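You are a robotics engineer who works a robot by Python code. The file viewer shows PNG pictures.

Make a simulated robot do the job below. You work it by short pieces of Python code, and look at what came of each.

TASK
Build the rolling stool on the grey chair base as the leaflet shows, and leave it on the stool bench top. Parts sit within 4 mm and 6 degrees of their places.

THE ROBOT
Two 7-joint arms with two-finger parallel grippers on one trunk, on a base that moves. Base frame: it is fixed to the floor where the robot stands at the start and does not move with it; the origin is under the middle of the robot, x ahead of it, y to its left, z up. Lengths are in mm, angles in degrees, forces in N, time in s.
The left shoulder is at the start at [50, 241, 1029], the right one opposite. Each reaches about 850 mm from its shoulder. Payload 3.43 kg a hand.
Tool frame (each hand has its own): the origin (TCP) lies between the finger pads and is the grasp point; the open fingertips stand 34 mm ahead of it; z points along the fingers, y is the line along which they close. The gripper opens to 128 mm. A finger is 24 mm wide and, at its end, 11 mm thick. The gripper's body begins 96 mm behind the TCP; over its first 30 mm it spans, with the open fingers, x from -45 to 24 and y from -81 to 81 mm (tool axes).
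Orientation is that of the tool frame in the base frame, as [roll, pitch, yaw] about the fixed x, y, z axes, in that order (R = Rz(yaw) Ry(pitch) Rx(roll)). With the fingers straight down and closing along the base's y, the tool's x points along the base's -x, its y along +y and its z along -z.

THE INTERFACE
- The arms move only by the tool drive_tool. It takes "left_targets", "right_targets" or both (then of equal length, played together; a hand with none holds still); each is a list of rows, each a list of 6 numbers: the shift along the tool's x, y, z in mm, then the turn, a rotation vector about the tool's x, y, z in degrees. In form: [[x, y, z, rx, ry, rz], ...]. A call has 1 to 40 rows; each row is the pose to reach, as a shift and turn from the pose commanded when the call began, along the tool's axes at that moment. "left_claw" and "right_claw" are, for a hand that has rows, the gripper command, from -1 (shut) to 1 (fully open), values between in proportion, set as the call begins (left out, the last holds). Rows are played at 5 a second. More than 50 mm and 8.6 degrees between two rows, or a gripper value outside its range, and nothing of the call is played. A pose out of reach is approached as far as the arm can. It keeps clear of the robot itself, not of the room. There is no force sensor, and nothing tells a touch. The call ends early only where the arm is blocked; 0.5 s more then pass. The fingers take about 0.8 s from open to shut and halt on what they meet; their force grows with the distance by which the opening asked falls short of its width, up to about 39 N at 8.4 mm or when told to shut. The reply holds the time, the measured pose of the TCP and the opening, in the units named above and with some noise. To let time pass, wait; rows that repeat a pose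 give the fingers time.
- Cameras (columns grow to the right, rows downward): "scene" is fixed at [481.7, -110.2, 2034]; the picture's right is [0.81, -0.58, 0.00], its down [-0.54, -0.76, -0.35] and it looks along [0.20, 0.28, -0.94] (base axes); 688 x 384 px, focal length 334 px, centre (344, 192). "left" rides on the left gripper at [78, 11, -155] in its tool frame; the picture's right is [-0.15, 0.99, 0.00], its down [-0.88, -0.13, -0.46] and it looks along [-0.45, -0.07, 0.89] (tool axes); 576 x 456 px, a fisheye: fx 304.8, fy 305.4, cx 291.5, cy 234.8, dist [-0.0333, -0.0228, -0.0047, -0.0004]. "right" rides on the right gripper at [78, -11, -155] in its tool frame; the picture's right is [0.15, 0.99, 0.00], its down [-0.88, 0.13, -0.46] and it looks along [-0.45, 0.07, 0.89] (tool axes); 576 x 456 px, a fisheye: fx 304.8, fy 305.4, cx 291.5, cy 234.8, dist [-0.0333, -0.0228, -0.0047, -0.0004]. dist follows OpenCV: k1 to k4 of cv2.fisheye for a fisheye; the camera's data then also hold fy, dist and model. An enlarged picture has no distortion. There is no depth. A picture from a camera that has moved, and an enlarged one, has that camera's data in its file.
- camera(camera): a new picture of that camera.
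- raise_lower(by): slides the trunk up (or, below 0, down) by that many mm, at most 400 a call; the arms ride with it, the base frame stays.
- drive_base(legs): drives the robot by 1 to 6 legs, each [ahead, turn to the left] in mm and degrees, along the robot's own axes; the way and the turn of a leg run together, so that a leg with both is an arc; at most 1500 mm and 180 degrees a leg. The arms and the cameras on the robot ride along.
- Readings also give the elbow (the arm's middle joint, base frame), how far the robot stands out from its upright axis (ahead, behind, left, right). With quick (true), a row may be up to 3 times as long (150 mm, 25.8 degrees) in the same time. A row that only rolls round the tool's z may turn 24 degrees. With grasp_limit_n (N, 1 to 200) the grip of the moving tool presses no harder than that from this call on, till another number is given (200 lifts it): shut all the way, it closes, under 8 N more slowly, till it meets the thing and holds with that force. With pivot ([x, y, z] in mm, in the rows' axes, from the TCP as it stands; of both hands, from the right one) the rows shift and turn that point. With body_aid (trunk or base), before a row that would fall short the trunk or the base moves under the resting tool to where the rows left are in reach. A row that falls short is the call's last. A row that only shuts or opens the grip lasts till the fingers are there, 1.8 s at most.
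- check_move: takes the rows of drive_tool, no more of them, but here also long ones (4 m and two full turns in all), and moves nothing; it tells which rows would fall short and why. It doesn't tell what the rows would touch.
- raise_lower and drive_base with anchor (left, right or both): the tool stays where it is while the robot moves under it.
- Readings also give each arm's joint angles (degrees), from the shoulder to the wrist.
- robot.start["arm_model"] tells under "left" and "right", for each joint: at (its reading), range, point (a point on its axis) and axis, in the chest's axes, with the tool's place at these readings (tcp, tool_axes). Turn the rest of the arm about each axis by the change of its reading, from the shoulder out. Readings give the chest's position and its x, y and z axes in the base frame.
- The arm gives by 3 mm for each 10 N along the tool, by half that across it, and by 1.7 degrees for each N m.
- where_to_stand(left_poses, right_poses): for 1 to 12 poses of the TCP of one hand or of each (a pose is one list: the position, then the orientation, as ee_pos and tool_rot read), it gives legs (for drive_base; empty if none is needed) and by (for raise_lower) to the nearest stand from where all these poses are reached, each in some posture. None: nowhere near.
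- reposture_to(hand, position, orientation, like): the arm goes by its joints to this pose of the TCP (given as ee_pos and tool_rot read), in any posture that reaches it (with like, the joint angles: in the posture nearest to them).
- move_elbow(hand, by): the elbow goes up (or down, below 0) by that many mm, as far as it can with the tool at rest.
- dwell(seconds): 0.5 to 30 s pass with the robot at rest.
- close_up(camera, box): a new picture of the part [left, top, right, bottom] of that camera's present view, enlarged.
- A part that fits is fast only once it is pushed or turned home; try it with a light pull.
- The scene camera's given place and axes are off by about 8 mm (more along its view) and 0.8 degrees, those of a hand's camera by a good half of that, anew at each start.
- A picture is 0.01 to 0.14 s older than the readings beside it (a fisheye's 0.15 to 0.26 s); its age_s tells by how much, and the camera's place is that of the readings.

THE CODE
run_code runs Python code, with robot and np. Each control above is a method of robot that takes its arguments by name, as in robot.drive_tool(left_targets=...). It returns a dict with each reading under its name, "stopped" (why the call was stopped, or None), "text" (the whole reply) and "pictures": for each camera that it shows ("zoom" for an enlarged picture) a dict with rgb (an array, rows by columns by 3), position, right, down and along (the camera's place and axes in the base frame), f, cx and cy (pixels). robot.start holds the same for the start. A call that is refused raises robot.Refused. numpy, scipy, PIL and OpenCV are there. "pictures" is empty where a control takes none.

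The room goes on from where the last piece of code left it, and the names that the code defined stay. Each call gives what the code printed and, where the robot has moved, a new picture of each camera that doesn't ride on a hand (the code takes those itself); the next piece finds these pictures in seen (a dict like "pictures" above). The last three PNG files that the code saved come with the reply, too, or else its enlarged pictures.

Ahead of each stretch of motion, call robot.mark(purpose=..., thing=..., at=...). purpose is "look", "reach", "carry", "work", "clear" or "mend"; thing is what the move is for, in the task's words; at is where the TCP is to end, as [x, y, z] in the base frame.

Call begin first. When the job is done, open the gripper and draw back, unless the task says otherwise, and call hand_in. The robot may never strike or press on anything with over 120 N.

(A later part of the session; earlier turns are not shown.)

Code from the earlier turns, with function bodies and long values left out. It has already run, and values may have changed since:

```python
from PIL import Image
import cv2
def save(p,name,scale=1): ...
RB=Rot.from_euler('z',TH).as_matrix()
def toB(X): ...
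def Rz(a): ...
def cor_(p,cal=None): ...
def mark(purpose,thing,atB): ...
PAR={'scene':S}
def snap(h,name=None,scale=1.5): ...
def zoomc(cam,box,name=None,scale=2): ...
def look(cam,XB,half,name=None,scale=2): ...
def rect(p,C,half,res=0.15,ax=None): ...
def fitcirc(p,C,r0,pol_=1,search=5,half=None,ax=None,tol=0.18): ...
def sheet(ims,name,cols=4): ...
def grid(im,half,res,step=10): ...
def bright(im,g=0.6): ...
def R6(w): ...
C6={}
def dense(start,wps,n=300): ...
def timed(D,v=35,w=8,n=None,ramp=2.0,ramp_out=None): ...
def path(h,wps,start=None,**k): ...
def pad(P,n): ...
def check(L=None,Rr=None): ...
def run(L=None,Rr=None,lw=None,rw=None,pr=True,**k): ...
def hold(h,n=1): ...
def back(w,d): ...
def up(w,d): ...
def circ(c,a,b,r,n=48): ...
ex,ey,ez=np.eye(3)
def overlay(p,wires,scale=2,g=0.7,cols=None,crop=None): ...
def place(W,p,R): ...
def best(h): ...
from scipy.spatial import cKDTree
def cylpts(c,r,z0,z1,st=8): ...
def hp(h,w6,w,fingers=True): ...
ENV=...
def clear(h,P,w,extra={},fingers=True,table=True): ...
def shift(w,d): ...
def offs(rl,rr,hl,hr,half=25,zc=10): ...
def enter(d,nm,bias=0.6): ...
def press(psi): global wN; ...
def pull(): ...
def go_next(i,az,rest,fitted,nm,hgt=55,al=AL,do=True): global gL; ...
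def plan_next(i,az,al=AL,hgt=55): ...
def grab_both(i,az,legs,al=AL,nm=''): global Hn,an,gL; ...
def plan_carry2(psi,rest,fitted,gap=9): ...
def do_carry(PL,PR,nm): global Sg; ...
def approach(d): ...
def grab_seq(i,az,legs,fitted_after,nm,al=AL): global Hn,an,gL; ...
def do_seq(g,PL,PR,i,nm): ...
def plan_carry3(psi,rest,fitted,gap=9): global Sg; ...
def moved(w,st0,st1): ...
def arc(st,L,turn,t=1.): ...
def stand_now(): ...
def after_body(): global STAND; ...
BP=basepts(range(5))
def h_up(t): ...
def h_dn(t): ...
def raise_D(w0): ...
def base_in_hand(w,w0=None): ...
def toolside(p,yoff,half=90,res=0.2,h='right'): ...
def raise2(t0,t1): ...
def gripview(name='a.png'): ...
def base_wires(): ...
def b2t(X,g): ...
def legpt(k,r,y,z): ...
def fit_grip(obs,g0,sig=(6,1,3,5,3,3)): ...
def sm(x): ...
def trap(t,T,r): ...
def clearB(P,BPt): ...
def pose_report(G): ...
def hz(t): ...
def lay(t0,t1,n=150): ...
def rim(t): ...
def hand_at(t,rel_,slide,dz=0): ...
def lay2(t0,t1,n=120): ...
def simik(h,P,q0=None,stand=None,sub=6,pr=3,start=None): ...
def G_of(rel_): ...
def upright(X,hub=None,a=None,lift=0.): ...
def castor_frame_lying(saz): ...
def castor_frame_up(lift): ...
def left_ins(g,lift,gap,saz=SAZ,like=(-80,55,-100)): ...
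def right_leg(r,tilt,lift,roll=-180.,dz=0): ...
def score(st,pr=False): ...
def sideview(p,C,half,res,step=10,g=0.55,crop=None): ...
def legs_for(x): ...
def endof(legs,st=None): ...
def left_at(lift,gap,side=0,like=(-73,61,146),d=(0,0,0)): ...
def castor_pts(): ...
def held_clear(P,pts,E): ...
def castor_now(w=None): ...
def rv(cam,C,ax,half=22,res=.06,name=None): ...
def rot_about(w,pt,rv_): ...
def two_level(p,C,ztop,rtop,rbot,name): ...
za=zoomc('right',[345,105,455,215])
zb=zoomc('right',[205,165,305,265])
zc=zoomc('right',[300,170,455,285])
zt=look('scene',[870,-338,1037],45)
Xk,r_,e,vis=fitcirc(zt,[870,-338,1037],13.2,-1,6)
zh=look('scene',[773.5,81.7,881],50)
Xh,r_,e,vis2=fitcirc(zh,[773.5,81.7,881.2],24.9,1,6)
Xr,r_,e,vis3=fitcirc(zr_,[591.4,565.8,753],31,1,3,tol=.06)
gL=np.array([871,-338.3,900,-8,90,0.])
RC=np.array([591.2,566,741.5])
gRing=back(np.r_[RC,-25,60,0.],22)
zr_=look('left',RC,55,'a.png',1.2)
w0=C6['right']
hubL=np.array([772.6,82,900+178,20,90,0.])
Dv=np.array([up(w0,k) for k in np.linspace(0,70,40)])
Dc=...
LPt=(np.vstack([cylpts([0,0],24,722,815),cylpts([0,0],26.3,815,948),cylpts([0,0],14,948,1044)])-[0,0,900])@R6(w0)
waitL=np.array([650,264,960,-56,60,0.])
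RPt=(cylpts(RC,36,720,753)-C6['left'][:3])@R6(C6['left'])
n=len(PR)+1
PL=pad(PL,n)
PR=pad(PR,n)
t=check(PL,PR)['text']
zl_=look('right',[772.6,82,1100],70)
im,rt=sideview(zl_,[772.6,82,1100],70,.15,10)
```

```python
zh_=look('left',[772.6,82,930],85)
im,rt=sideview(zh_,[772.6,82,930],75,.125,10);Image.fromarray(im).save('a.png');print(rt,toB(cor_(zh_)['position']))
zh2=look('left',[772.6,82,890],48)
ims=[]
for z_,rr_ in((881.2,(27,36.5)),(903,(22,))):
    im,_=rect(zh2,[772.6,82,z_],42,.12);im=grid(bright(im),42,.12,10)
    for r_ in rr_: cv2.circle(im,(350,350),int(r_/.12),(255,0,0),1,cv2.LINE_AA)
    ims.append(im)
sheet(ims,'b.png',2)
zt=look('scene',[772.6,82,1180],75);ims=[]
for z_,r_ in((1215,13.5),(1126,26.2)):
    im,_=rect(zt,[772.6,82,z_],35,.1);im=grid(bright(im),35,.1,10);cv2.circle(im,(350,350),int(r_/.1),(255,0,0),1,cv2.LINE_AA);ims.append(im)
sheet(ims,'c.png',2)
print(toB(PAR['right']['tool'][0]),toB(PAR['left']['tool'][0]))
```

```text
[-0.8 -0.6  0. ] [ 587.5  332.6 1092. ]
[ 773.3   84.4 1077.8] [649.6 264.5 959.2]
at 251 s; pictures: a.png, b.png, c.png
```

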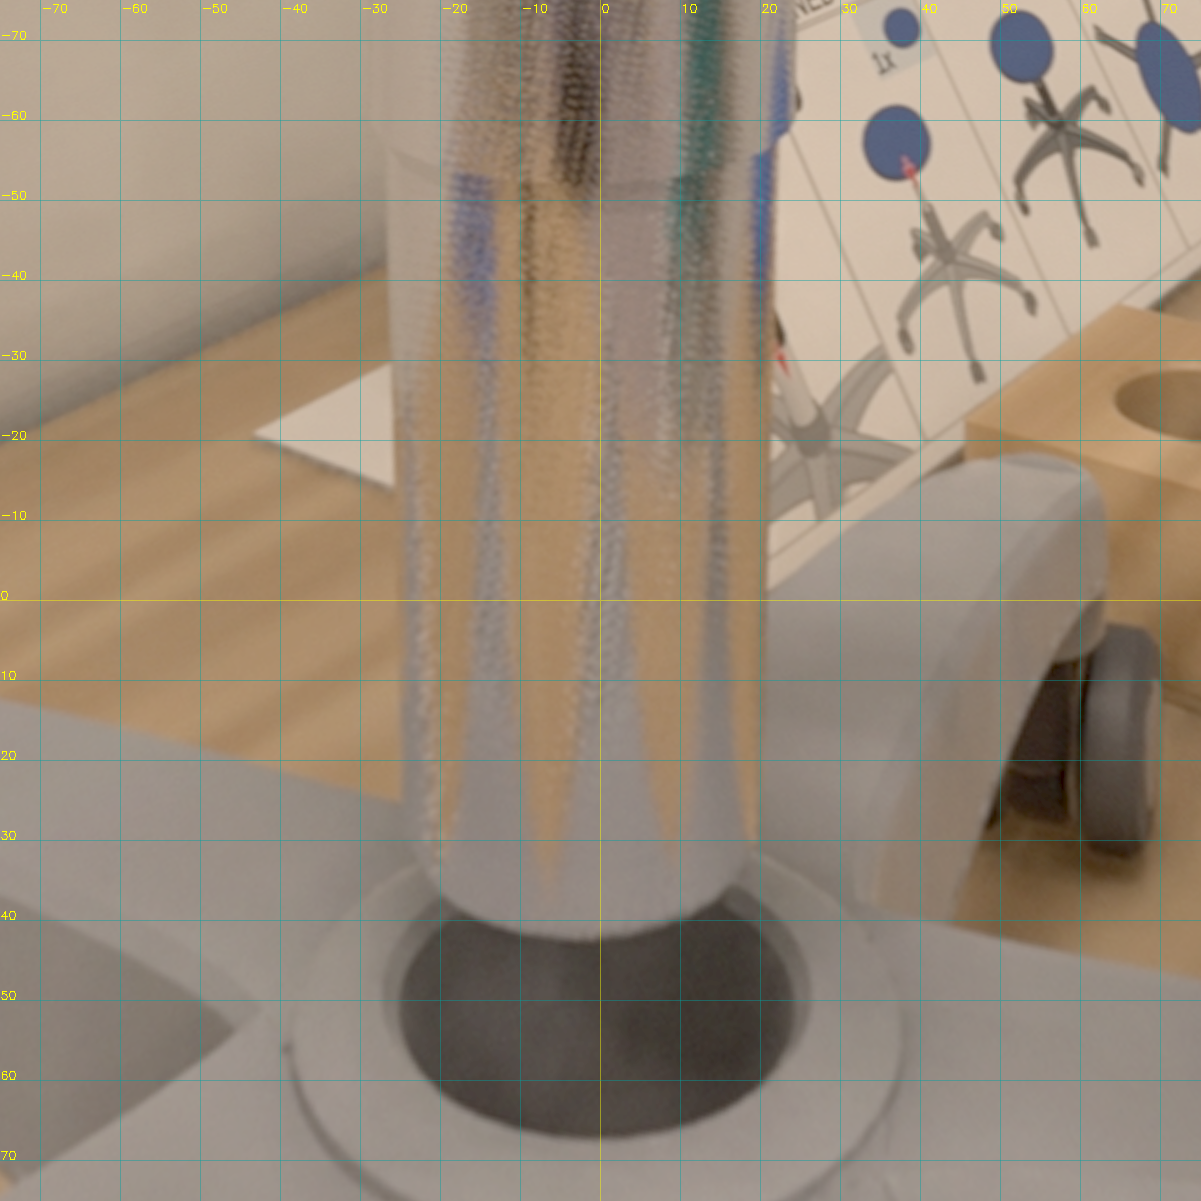

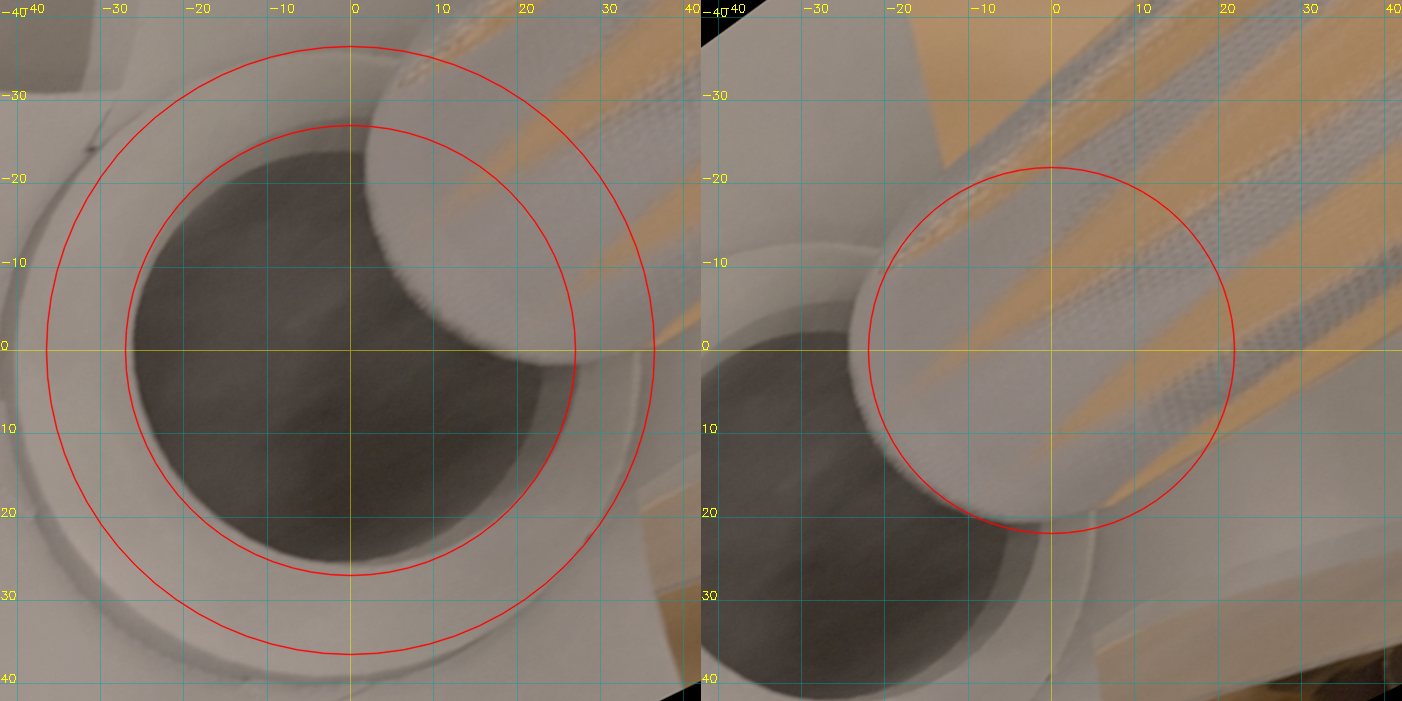

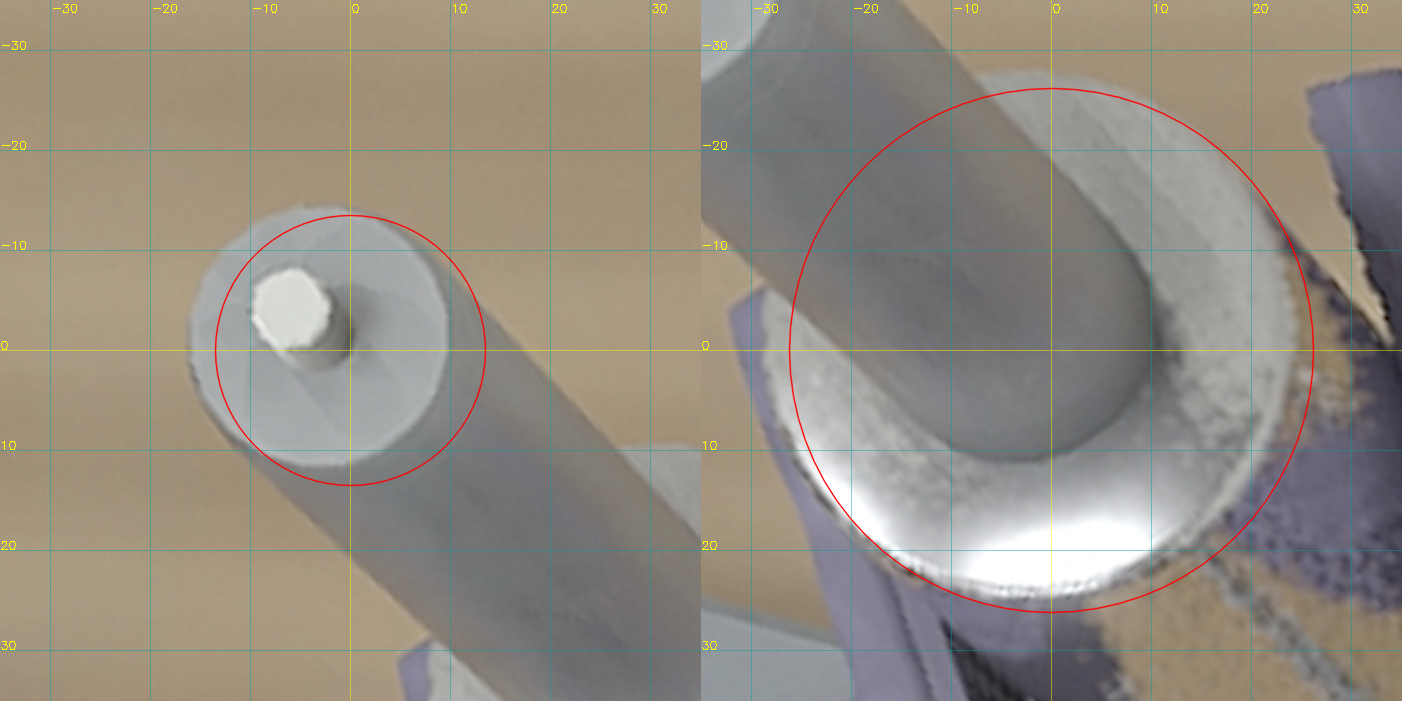

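```python
w0=C6['right'];lat=np.array([-1.2,-2.3,0])
PR=np.array([shift(w0,lat-k*ez) for k in (4,11,19,28,42,60,78,91,98,101,101,101)])
mark('work','gas lift into the hub',shift(w0,lat-107*ez)[:3])
run(Rr=PR)
snap('left');snap('right')
zh_=look('left',[772.6,82,895],50);im,rt=sideview(zh_,[772.6,82,895],45,.1,5);Image.fromarray(im).save('a.png')
```

```text
t 253.3 chest z 1024.7
   left [649.8 263.4 960.6] dev [-0.2 -0.6  0.6] [-0.1  0.   0. ] w 71.7 q [97, 84, -88, 94, -44, 56, -53] elb [ 243.  489. 1030.]
   right [772.3  80.2 977. ] dev [0.9 0.5 0. ] [ 0.2  0.1 -0.2] w 52.5 q [93, -4, -103, 74, -2, -55, -75] elb [ 444. -276. 1038.]
at 253 s; pictures: scene, a.png
```

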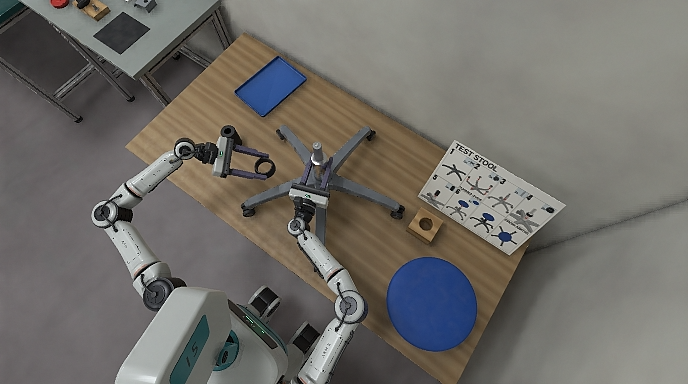

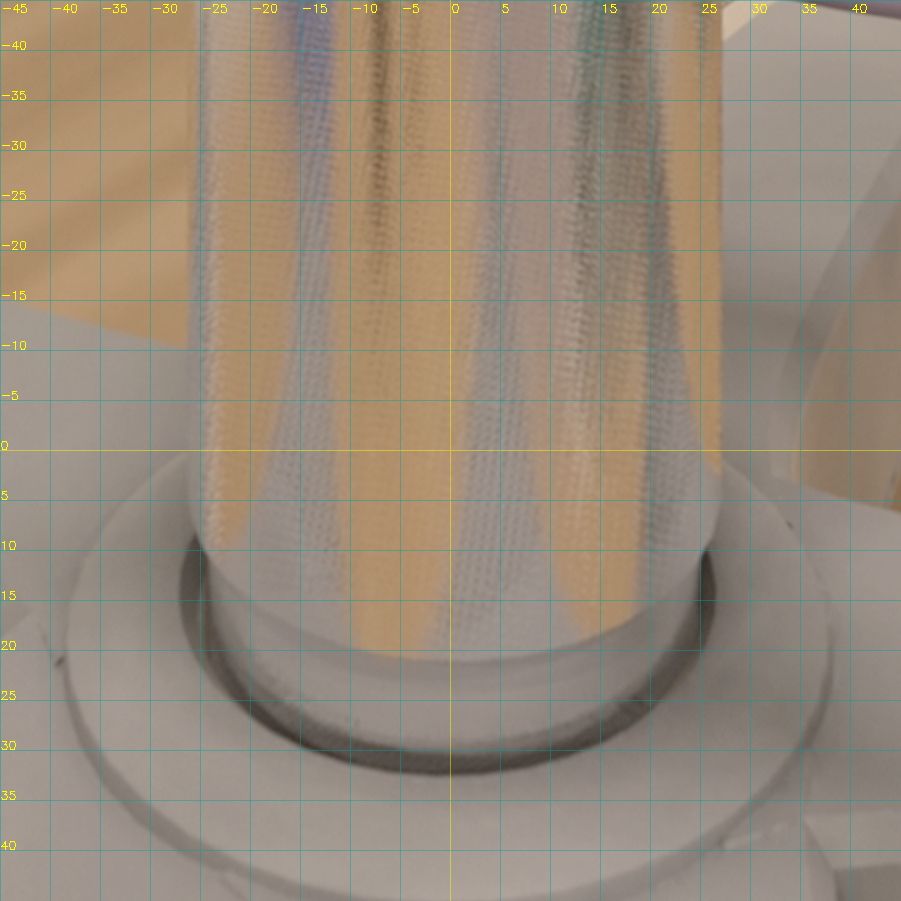

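```python
w0=C6['right'];lat=-0.7*rt;wN=shift(w0,lat-10.5*ez)
PR=np.array([up(wN,-k) for k in (-6,-2,1.5,4,6,7,7,7)])
run(Rr=PR)
snap('left');snap('right')
zh_=look('left',[772.6,82,895],50);im,rt=sideview(zh_,[772.6,82,895],45,.1,5);Image.fromarray(im).save('a.png')
pR,RR=best('right');zl_=look('right',pR+[0,0,22],70);im,_=sideview(zl_,pR+[0,0,22],70,.15,10);Image.fromarray(im).save('b.png');print(pR)
```

```text
t 255.0 chest z 1025.5
   left [648.8 265.1 960.3] dev [-1.2  1.1  0.3] [-0.1 -0.1  0.1] w 71.7 q [96, 84, -88, 94, -44, 56, -53] elb [ 243.  489. 1030.]
   right [772.3  80.2 967.1] dev [0.4 0.1 7.6] [ 0.2  0.1 -0.3] w 52.5 q [92, -4, -104, 73, -3, -54, -74] elb [ 445. -273. 1030.]
[771.7  80.8 967.3]
at 255 s; pictures: scene, a.png, b.png
```

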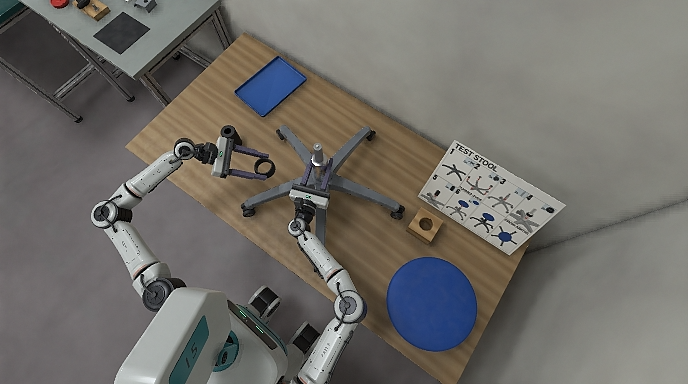

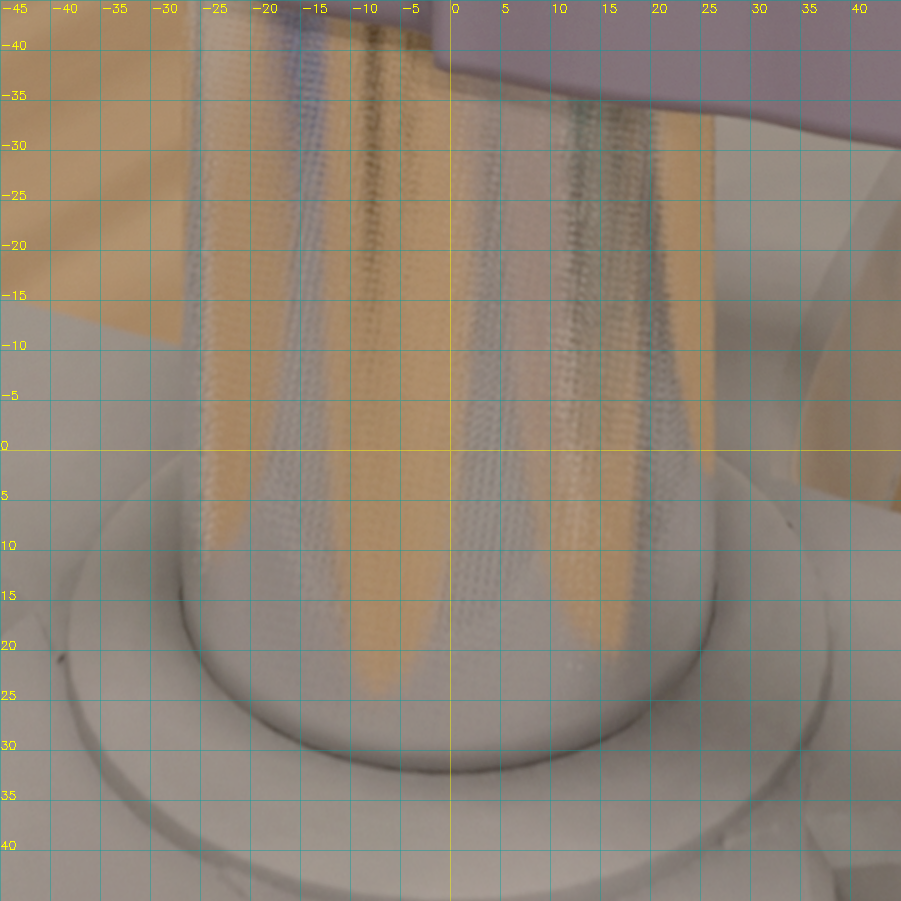

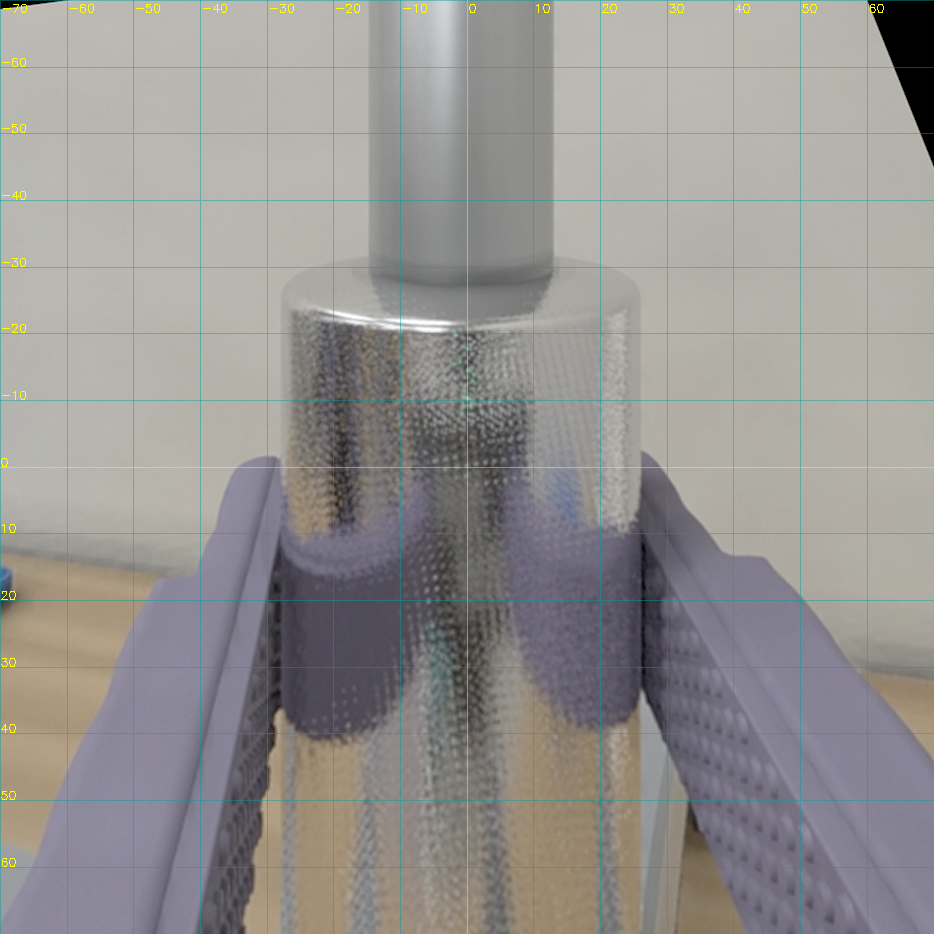

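```python
wN=up(C6['right'],7.6)
mark('work','gas lift, light pull',up(wN,2.2)[:3])
run(Rr=np.array([up(wN,k) for k in (-4,-.5,1.5,2.2,2.2,2.2)]))
snap('left');snap('right')
zh_=look('left',[772.6,82,895],50);im,rt=sideview(zh_,[772.6,82,895],45,.1,5);Image.fromarray(im).save('a.png');print(best('right')[0],C6['right'])
```

```text
t 256.3 chest z 1023.8
   left [649.4 263.3 959.6] dev [-0.6 -0.7 -0.4] [-0.1  0.   0. ] w 71.7 q [97, 84, -88, 94, -44, 56, -53] elb [ 243.  489. 1030.]
   right [772.3  80.2 967.1] dev [ 0.4  0.1 -2.2] [ 0.1  0.  -0.3] w 52.5 q [92, -4, -103, 74, -3, -55, -74] elb [ 446. -275. 1031.]
[771.7  80.9 967.3] [772.   80.1 969.3  20.   90.    0. ]
at 256 s; pictures: scene, a.png
```

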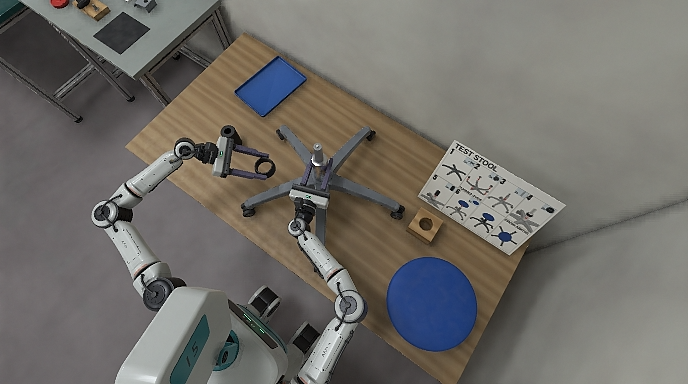

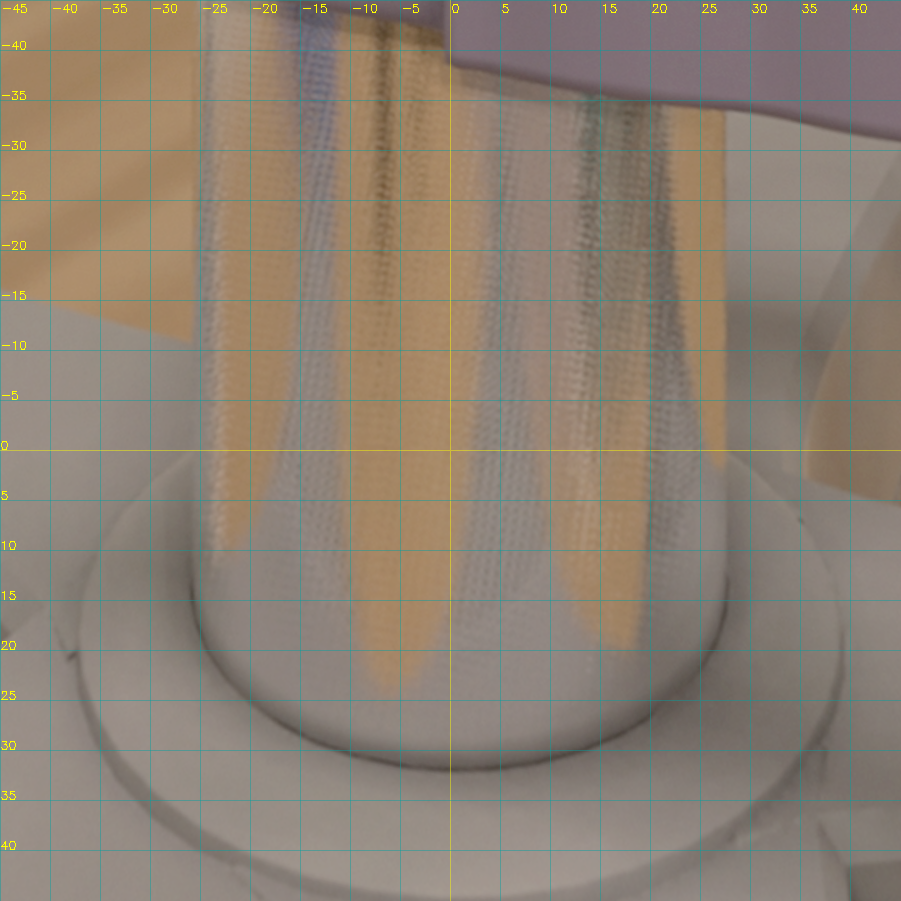

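```python
AX=np.array([772.6,82,0.])
ENV['lift']=np.vstack([cylpts(AX,26.3,881,1015,6),cylpts(AX,14,1015,1111,6)])
def ring_wire(): return [circ([0,0,33],ex,ey,31.6),circ([0,0,33],ex,ey,28.6),circ([0,0,31],ex,ey,27.6),circ([0,0,0],ex,ey,36),circ([0,0,0],ex,ey,28.6)]
rt_=R6(gRing).T@(np.r_[RC[:2],720]-gRing[:3]);Rr_t=R6(gRing).T
pL=toB(PAR['left']['tool'][0]);RL=RB.T@PAR['left']['tool'][1]
zq=look('left',pL+RL@rt_+[0,0,16],45);Image.fromarray(overlay(zq,place(ring_wire(),pL+RL@rt_,RL@Rr_t),1.7)).save('a.png')
def ring_pose(zb,az=-50,c=None):
    w=np.r_[0,0,0,az,60,0.];c=AX if c is None else c;w[:3]=np.r_[c[:2],zb]-R6(w)@rt_;return w
viewR=np.array([605,-88,990,42,90,0.])
PR=np.vstack([[wN,wN,wN],timed(dense(wN,[back(wN,75),viewR]),v=30)])
wT=ring_pose(1128);wU=ring_pose(1026)
Dl=np.vstack([dense(C6['left'],[np.array([668,232,1085,-54,60,0.]),shift(wT,[-38,50,22]),up(wT,6),up(wT,-30),wU])])
PL=np.vstack([hold('left',3),timed(Dl,v=28,ramp_out=4)]);n=max(len(PL),len(PR))+2;PL=pad(PL,n);PR=pad(PR,n);print(n)
RPt=np.vstack([circ([0,0,z],ex,ey,r) for z,r in((0,36),(0,28.6),(16,35),(16,28),(33,31.6),(33,27.6))])@Rr_t.T+rt_
print([round(cKDTree(ENV['lift']).query(w[:3]+RPt@R6(w).T)[0].min()) for w in PL])
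print([round(cKDTree(hp('right',b,80)).query(hp('left',a,72))[0].min()) for a,b in zip(PL,PR)],round(cKDTree(hp('right',viewR,80)).query(np.vstack([hp('left',ring_pose(z),90) for z in range(881,1030,20)]))[0].min()))
clear('left',PL,72);clear('right',PR,80);check(PL,PR);simik('left',PL,pr=6);simik('right',PR,pr=6)
```

```text
25
[138, 138, 138, 138, 135, 129, 122, 113, 108, 100, 85, 68, 54, 44, 38, 34, 25, 15, 14, 14, 14, 14, 11, 11, 11]
[88, 88, 88, 87, 89, 101, 108, 122, 138, 156, 179, 203, 221, 226, 221, 217, 209, 193, 179, 168, 161, 158, 157, 157, 157] 138
left {'sleeve': (189, 0), 'seat': (459, 22), 'block': (429, 22), 'leaflet': (360, 22), 'base': (81, 0), 'lift': (19, 22), 'bench': (213, 0)}
right {'sleeve': (391, 0), 'seat': (172, 13), 'block': (296, 13), 'leaflet': (318, 0), 'base': (43, 0), 'lift': (12, 0), 'bench': (192, 0)}
every row is in reach
0 [97, 83, -88, 93, -44, 56, -53] elb [ 243.  485. 1031.] err 0.0
6 [105, 78, -83, 90, -50, 63, -41] elb [ 267.  477. 1048.] err 0.0
12 [118, 57, -82, 75, -59, 69, -22] elb [ 344.  422. 1115.] err 0.0
18 [111, 48, -85, 74, -63, 56, -19] elb [ 388.  386. 1107.] err 0.0
24 [106, 51, -87, 81, -65, 50, -19] elb [ 383.  399. 1084.] err 0.0
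0 [92, -4, -104, 73, -3, -54, -74] elb [ 445. -275. 1030.] err 0.0
6 [94, 5, -104, 97, -4, -69, -75] elb [ 444. -323. 1039.] err 0.0
12 [99, 45, -108, 128, -18, -40, -70] elb [ 351. -518. 1056.] err 0.0
18 [99, 47, -108, 129, -19, -36, -69] elb [ 342. -526. 1054.] err 0.0
24 [99, 47, -108, 129, -19, -36, -69] elb [ 342. -526. 1054.] err 0.0
at 256 s; pictures: scene, a.png
```

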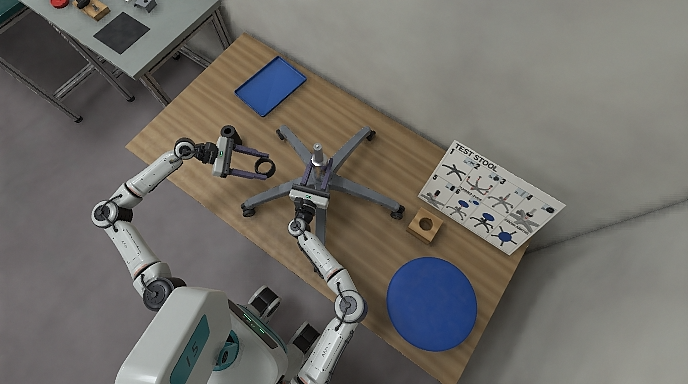

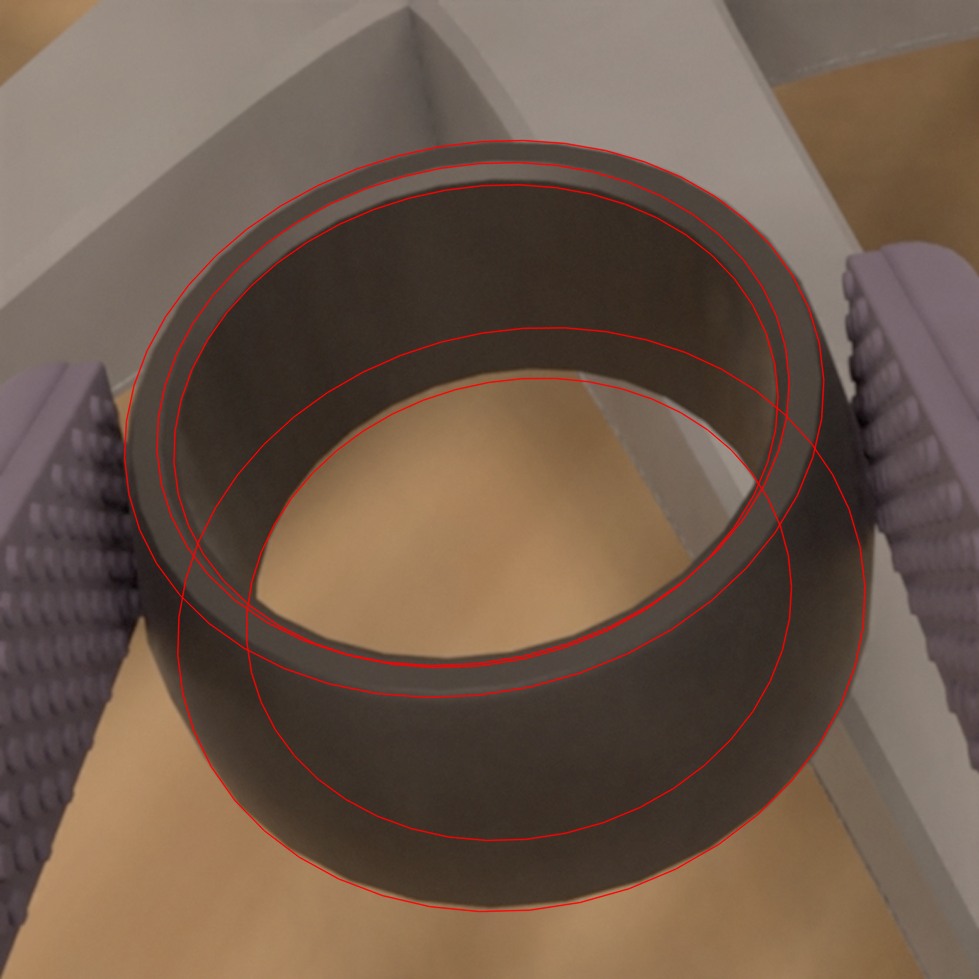

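```python
A_=timed(dense(C6['left'],[np.array([668,232,1085,-54,60,0.]),shift(wT,[-38,50,18]),up(wT,2)]),v=32,ramp_out=3)
B_=timed(dense(up(wT,2),[wU]),v=24,ramp=1.5,ramp_out=3)
PL=np.vstack([hold('left',3),A_,B_]);n=len(PL)+2;PL=pad(PL,n);PR=pad(PR[:n],n)
mark('carry','collar',ring_pose(881)[:3])
run(PL,PR,rw=80)
snap('left');snap('right')
Cc=np.r_[AX[:2],1025]
zq=look('right',Cc,60);im,rtR=sideview(zq,Cc,50,.1,5);Image.fromarray(im).save('a.png')
pL=toB(PAR['left']['tool'][0]);RL=RB.T@PAR['left']['tool'][1]
zq=look('left',Cc+[0,0,10],55);W_=[circ(np.r_[AX[:2],z],ex,ey,r) for z,r in((1014,26.3),(1018,13.75),(1111,13.5))]
Image.fromarray(overlay(zq,place(ring_wire(),pL+RL@rt_,RL@Rr_t)+W_,1.7)).save('b.png');print(rtR,pL+RL@rt_)
```

```text
t 262.2 chest z 1025.1
   left [ 759.3   98.2 1060.8] dev [-1.   1.6  2.3] [-0.2  0.2  0.1] w 71.7 q [109, 52, -90, 81, -63, 48, -20] elb [ 378.  401. 1089.]
   right [604.8 -86.7 990.9] dev [-0.2  1.3  0.9] [ 0.   0.1 -0.4] w 79.8 q [100, 47, -108, 129, -18, -38, -69] elb [ 347. -523. 1058.]
[ 0.7 -0.7  0. ] [ 771.9   83.  1026.8]
at 262 s; pictures: scene, a.png, b.png
```

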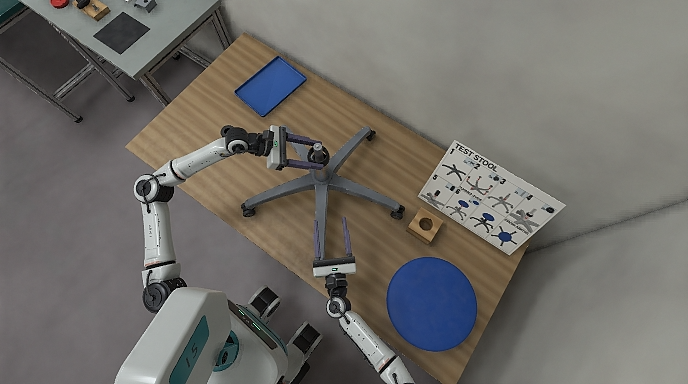

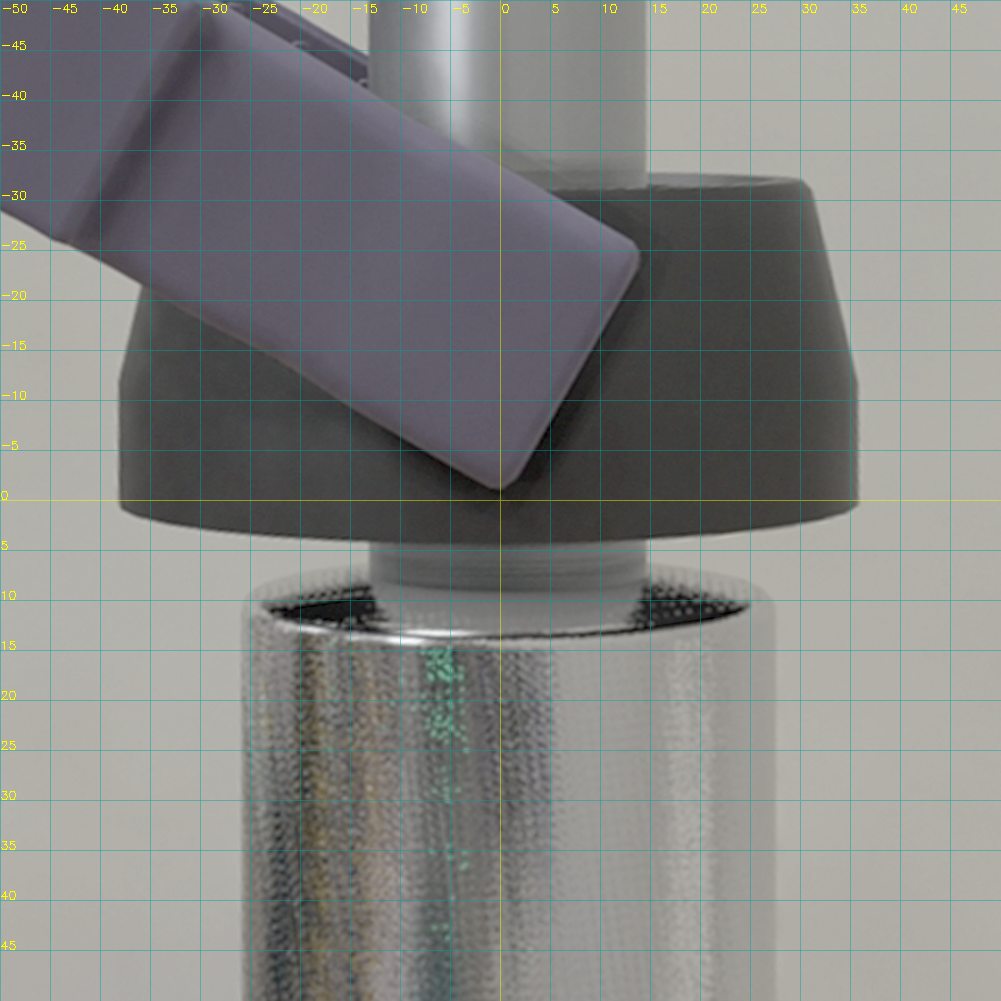

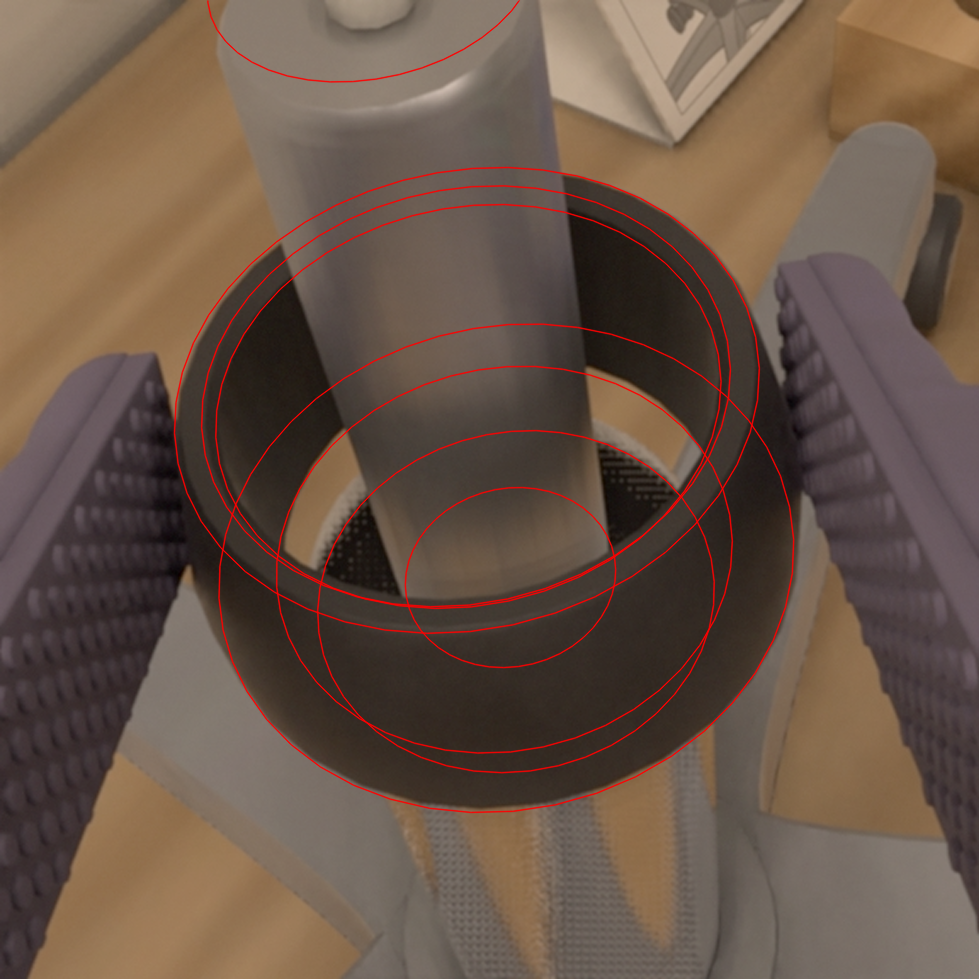

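```python
w0=C6['left'];lat=2.0*rtR+np.array([.58,.48,0])
PL=np.array([shift(w0,lat-k*ez) for k in (2,6,12,21,35,54,75,96,114,128,136,140,140,140)])
mark('work','collar down onto the hub',shift(w0,lat-143*ez)[:3])
run(PL)
snap('left');snap('right')
Cc=np.r_[AX[:2],890]
zq=look('right',Cc,60);im,rtR=sideview(zq,Cc,50,.1,5);Image.fromarray(im).save('a.png')
zq=look('left',Cc,60,'b.png',1.5)
```

```text
t 265.7 chest z 1021.5
   left [760.7  96.2 918.7] dev [-1.5  0.6  0.2] [-0.2  0.2  0.1] w 71.7 q [95, 55, -95, 88, -64, 32, -26] elb [ 374.  415. 1036.]
   right [605.  -86.8 990.7] dev [-0.   1.2  0.7] [ 0.   0.3 -0.3] w 79.8 q [100, 47, -108, 129, -18, -37, -69] elb [ 347. -523. 1058.]
at 266 s; pictures: scene, a.png, b.png
```

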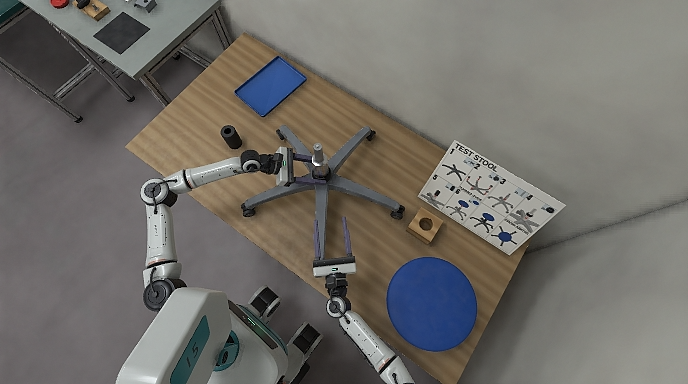

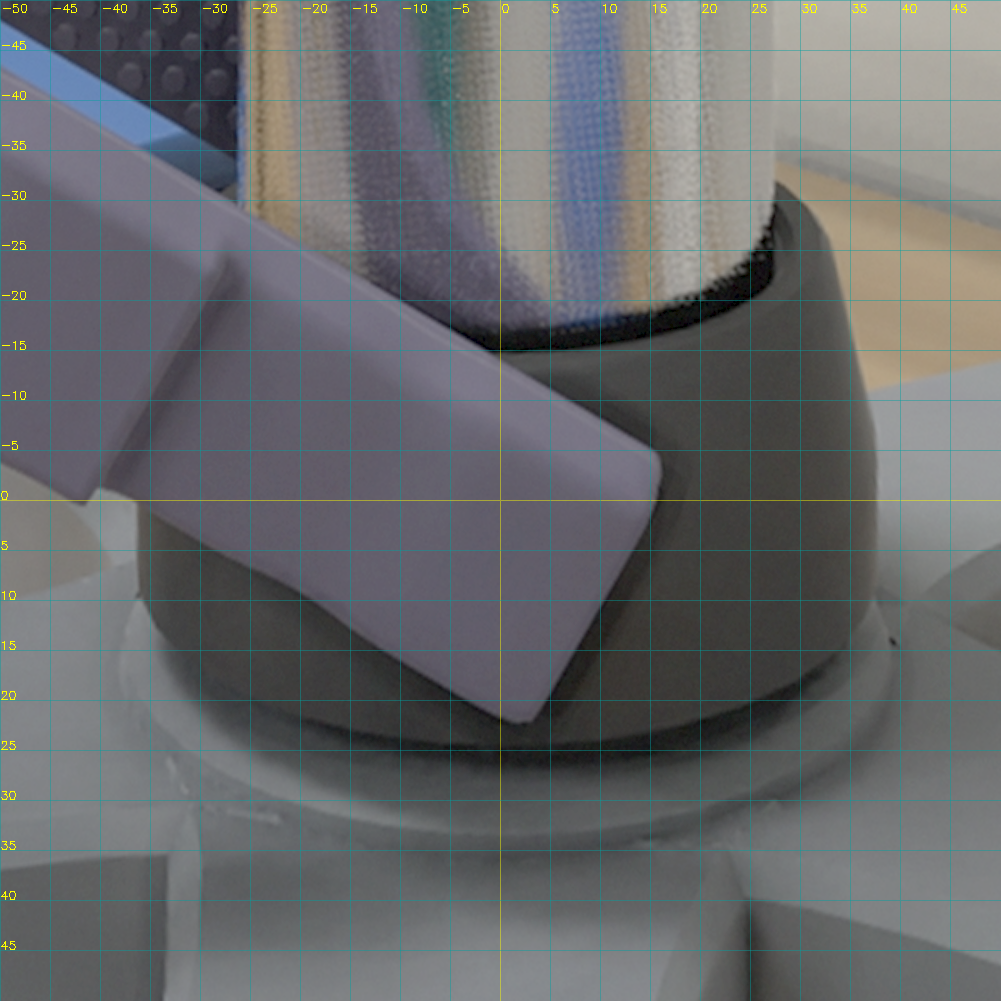

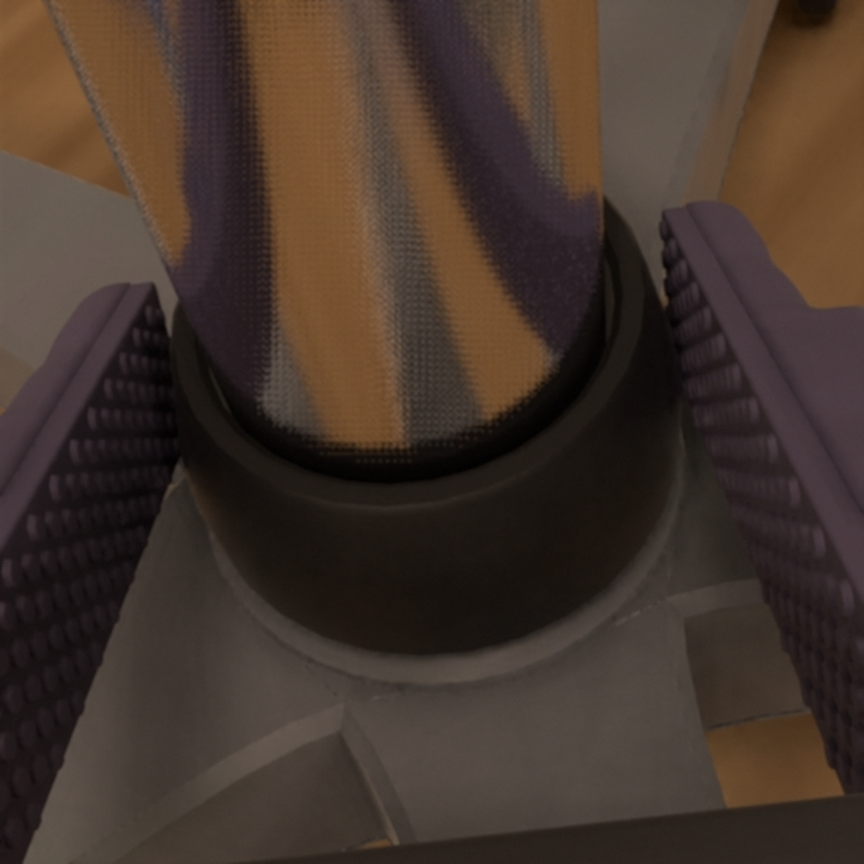

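```python
w0=C6['left'];wN=up(w0,-4)
run(np.array([up(wN,-k) for k in (-1.5,1,3,4.5,4.5,4.5)]))
snap('left');snap('right')
zq=look('right',Cc,60);im,rtR=sideview(zq,Cc,50,.1,5);Image.fromarray(im).save('a.png');print(best('left')[0],C6['left'])
```

```text
t 267.0 chest z 1021.5
   left [761.1  95.3 915.8] dev [-1.2 -0.3  5.8] [-0.2 -0.1  0. ] w 71.7 q [94, 55, -94, 88, -65, 32, -27] elb [ 375.  413. 1035.]
   right [604.5 -86.8 990.9] dev [-0.5  1.2  0.9] [ 0.1  0.3 -0.4] w 79.8 q [100, 47, -108, 129, -18, -37, -69] elb [ 347. -523. 1058.]
[761.5  95.2 914.8] [762.3  95.6 910.  -50.   60.    0. ]
at 267 s; pictures: scene, a.png
```

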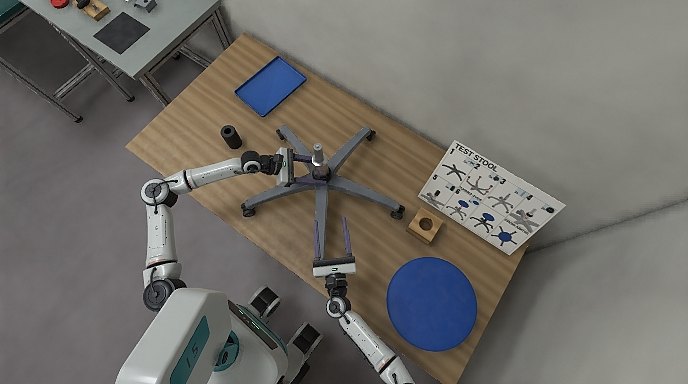

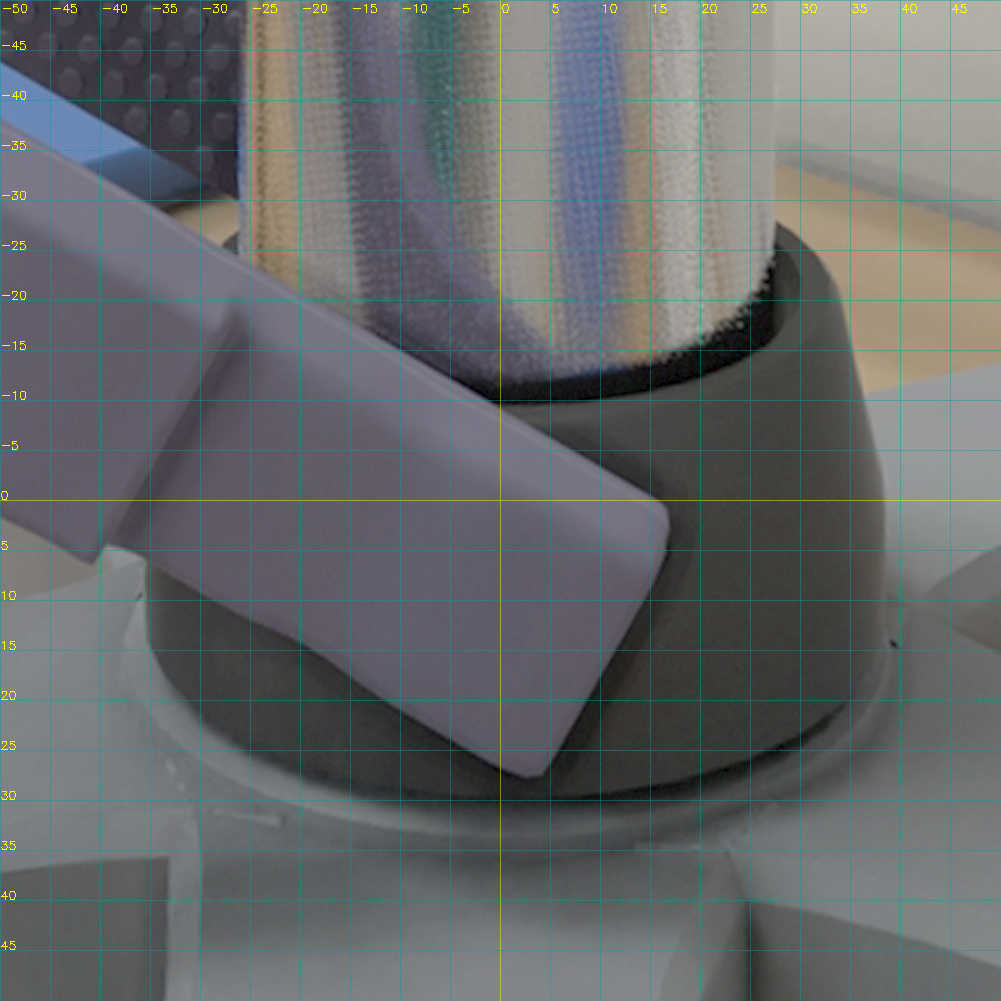

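```python
wN=up(wN,-0.6)
mark('work','collar, light pull',up(wN,1.8)[:3])
run(np.array([up(wN,k) for k in (-1.5,.8,1.8,1.8,1.8)]))
snap('left');snap('right')
zq=look('right',Cc,60);im,rtR=sideview(zq,Cc,50,.1,5);Image.fromarray(im).save('a.png');print(best('left')[0],C6['left'])
```

```text
t 268.1 chest z 1021.5
   left [761.   95.4 916.2] dev [-1.3 -0.1  0.5] [-0.3  0.2 -0. ] w 71.7 q [95, 55, -94, 88, -65, 32, -26] elb [ 377.  413. 1034.]
   right [604.9 -86.7 990.8] dev [-0.1  1.3  0.8] [ 0.   0.2 -0.3] w 79.8 q [100, 47, -108, 129, -18, -37, -69] elb [ 347. -523. 1058.]
[761.3  95.3 915.1] [762.3  95.6 915.7 -50.   60.    0. ]
at 268 s; pictures: scene, a.png
```

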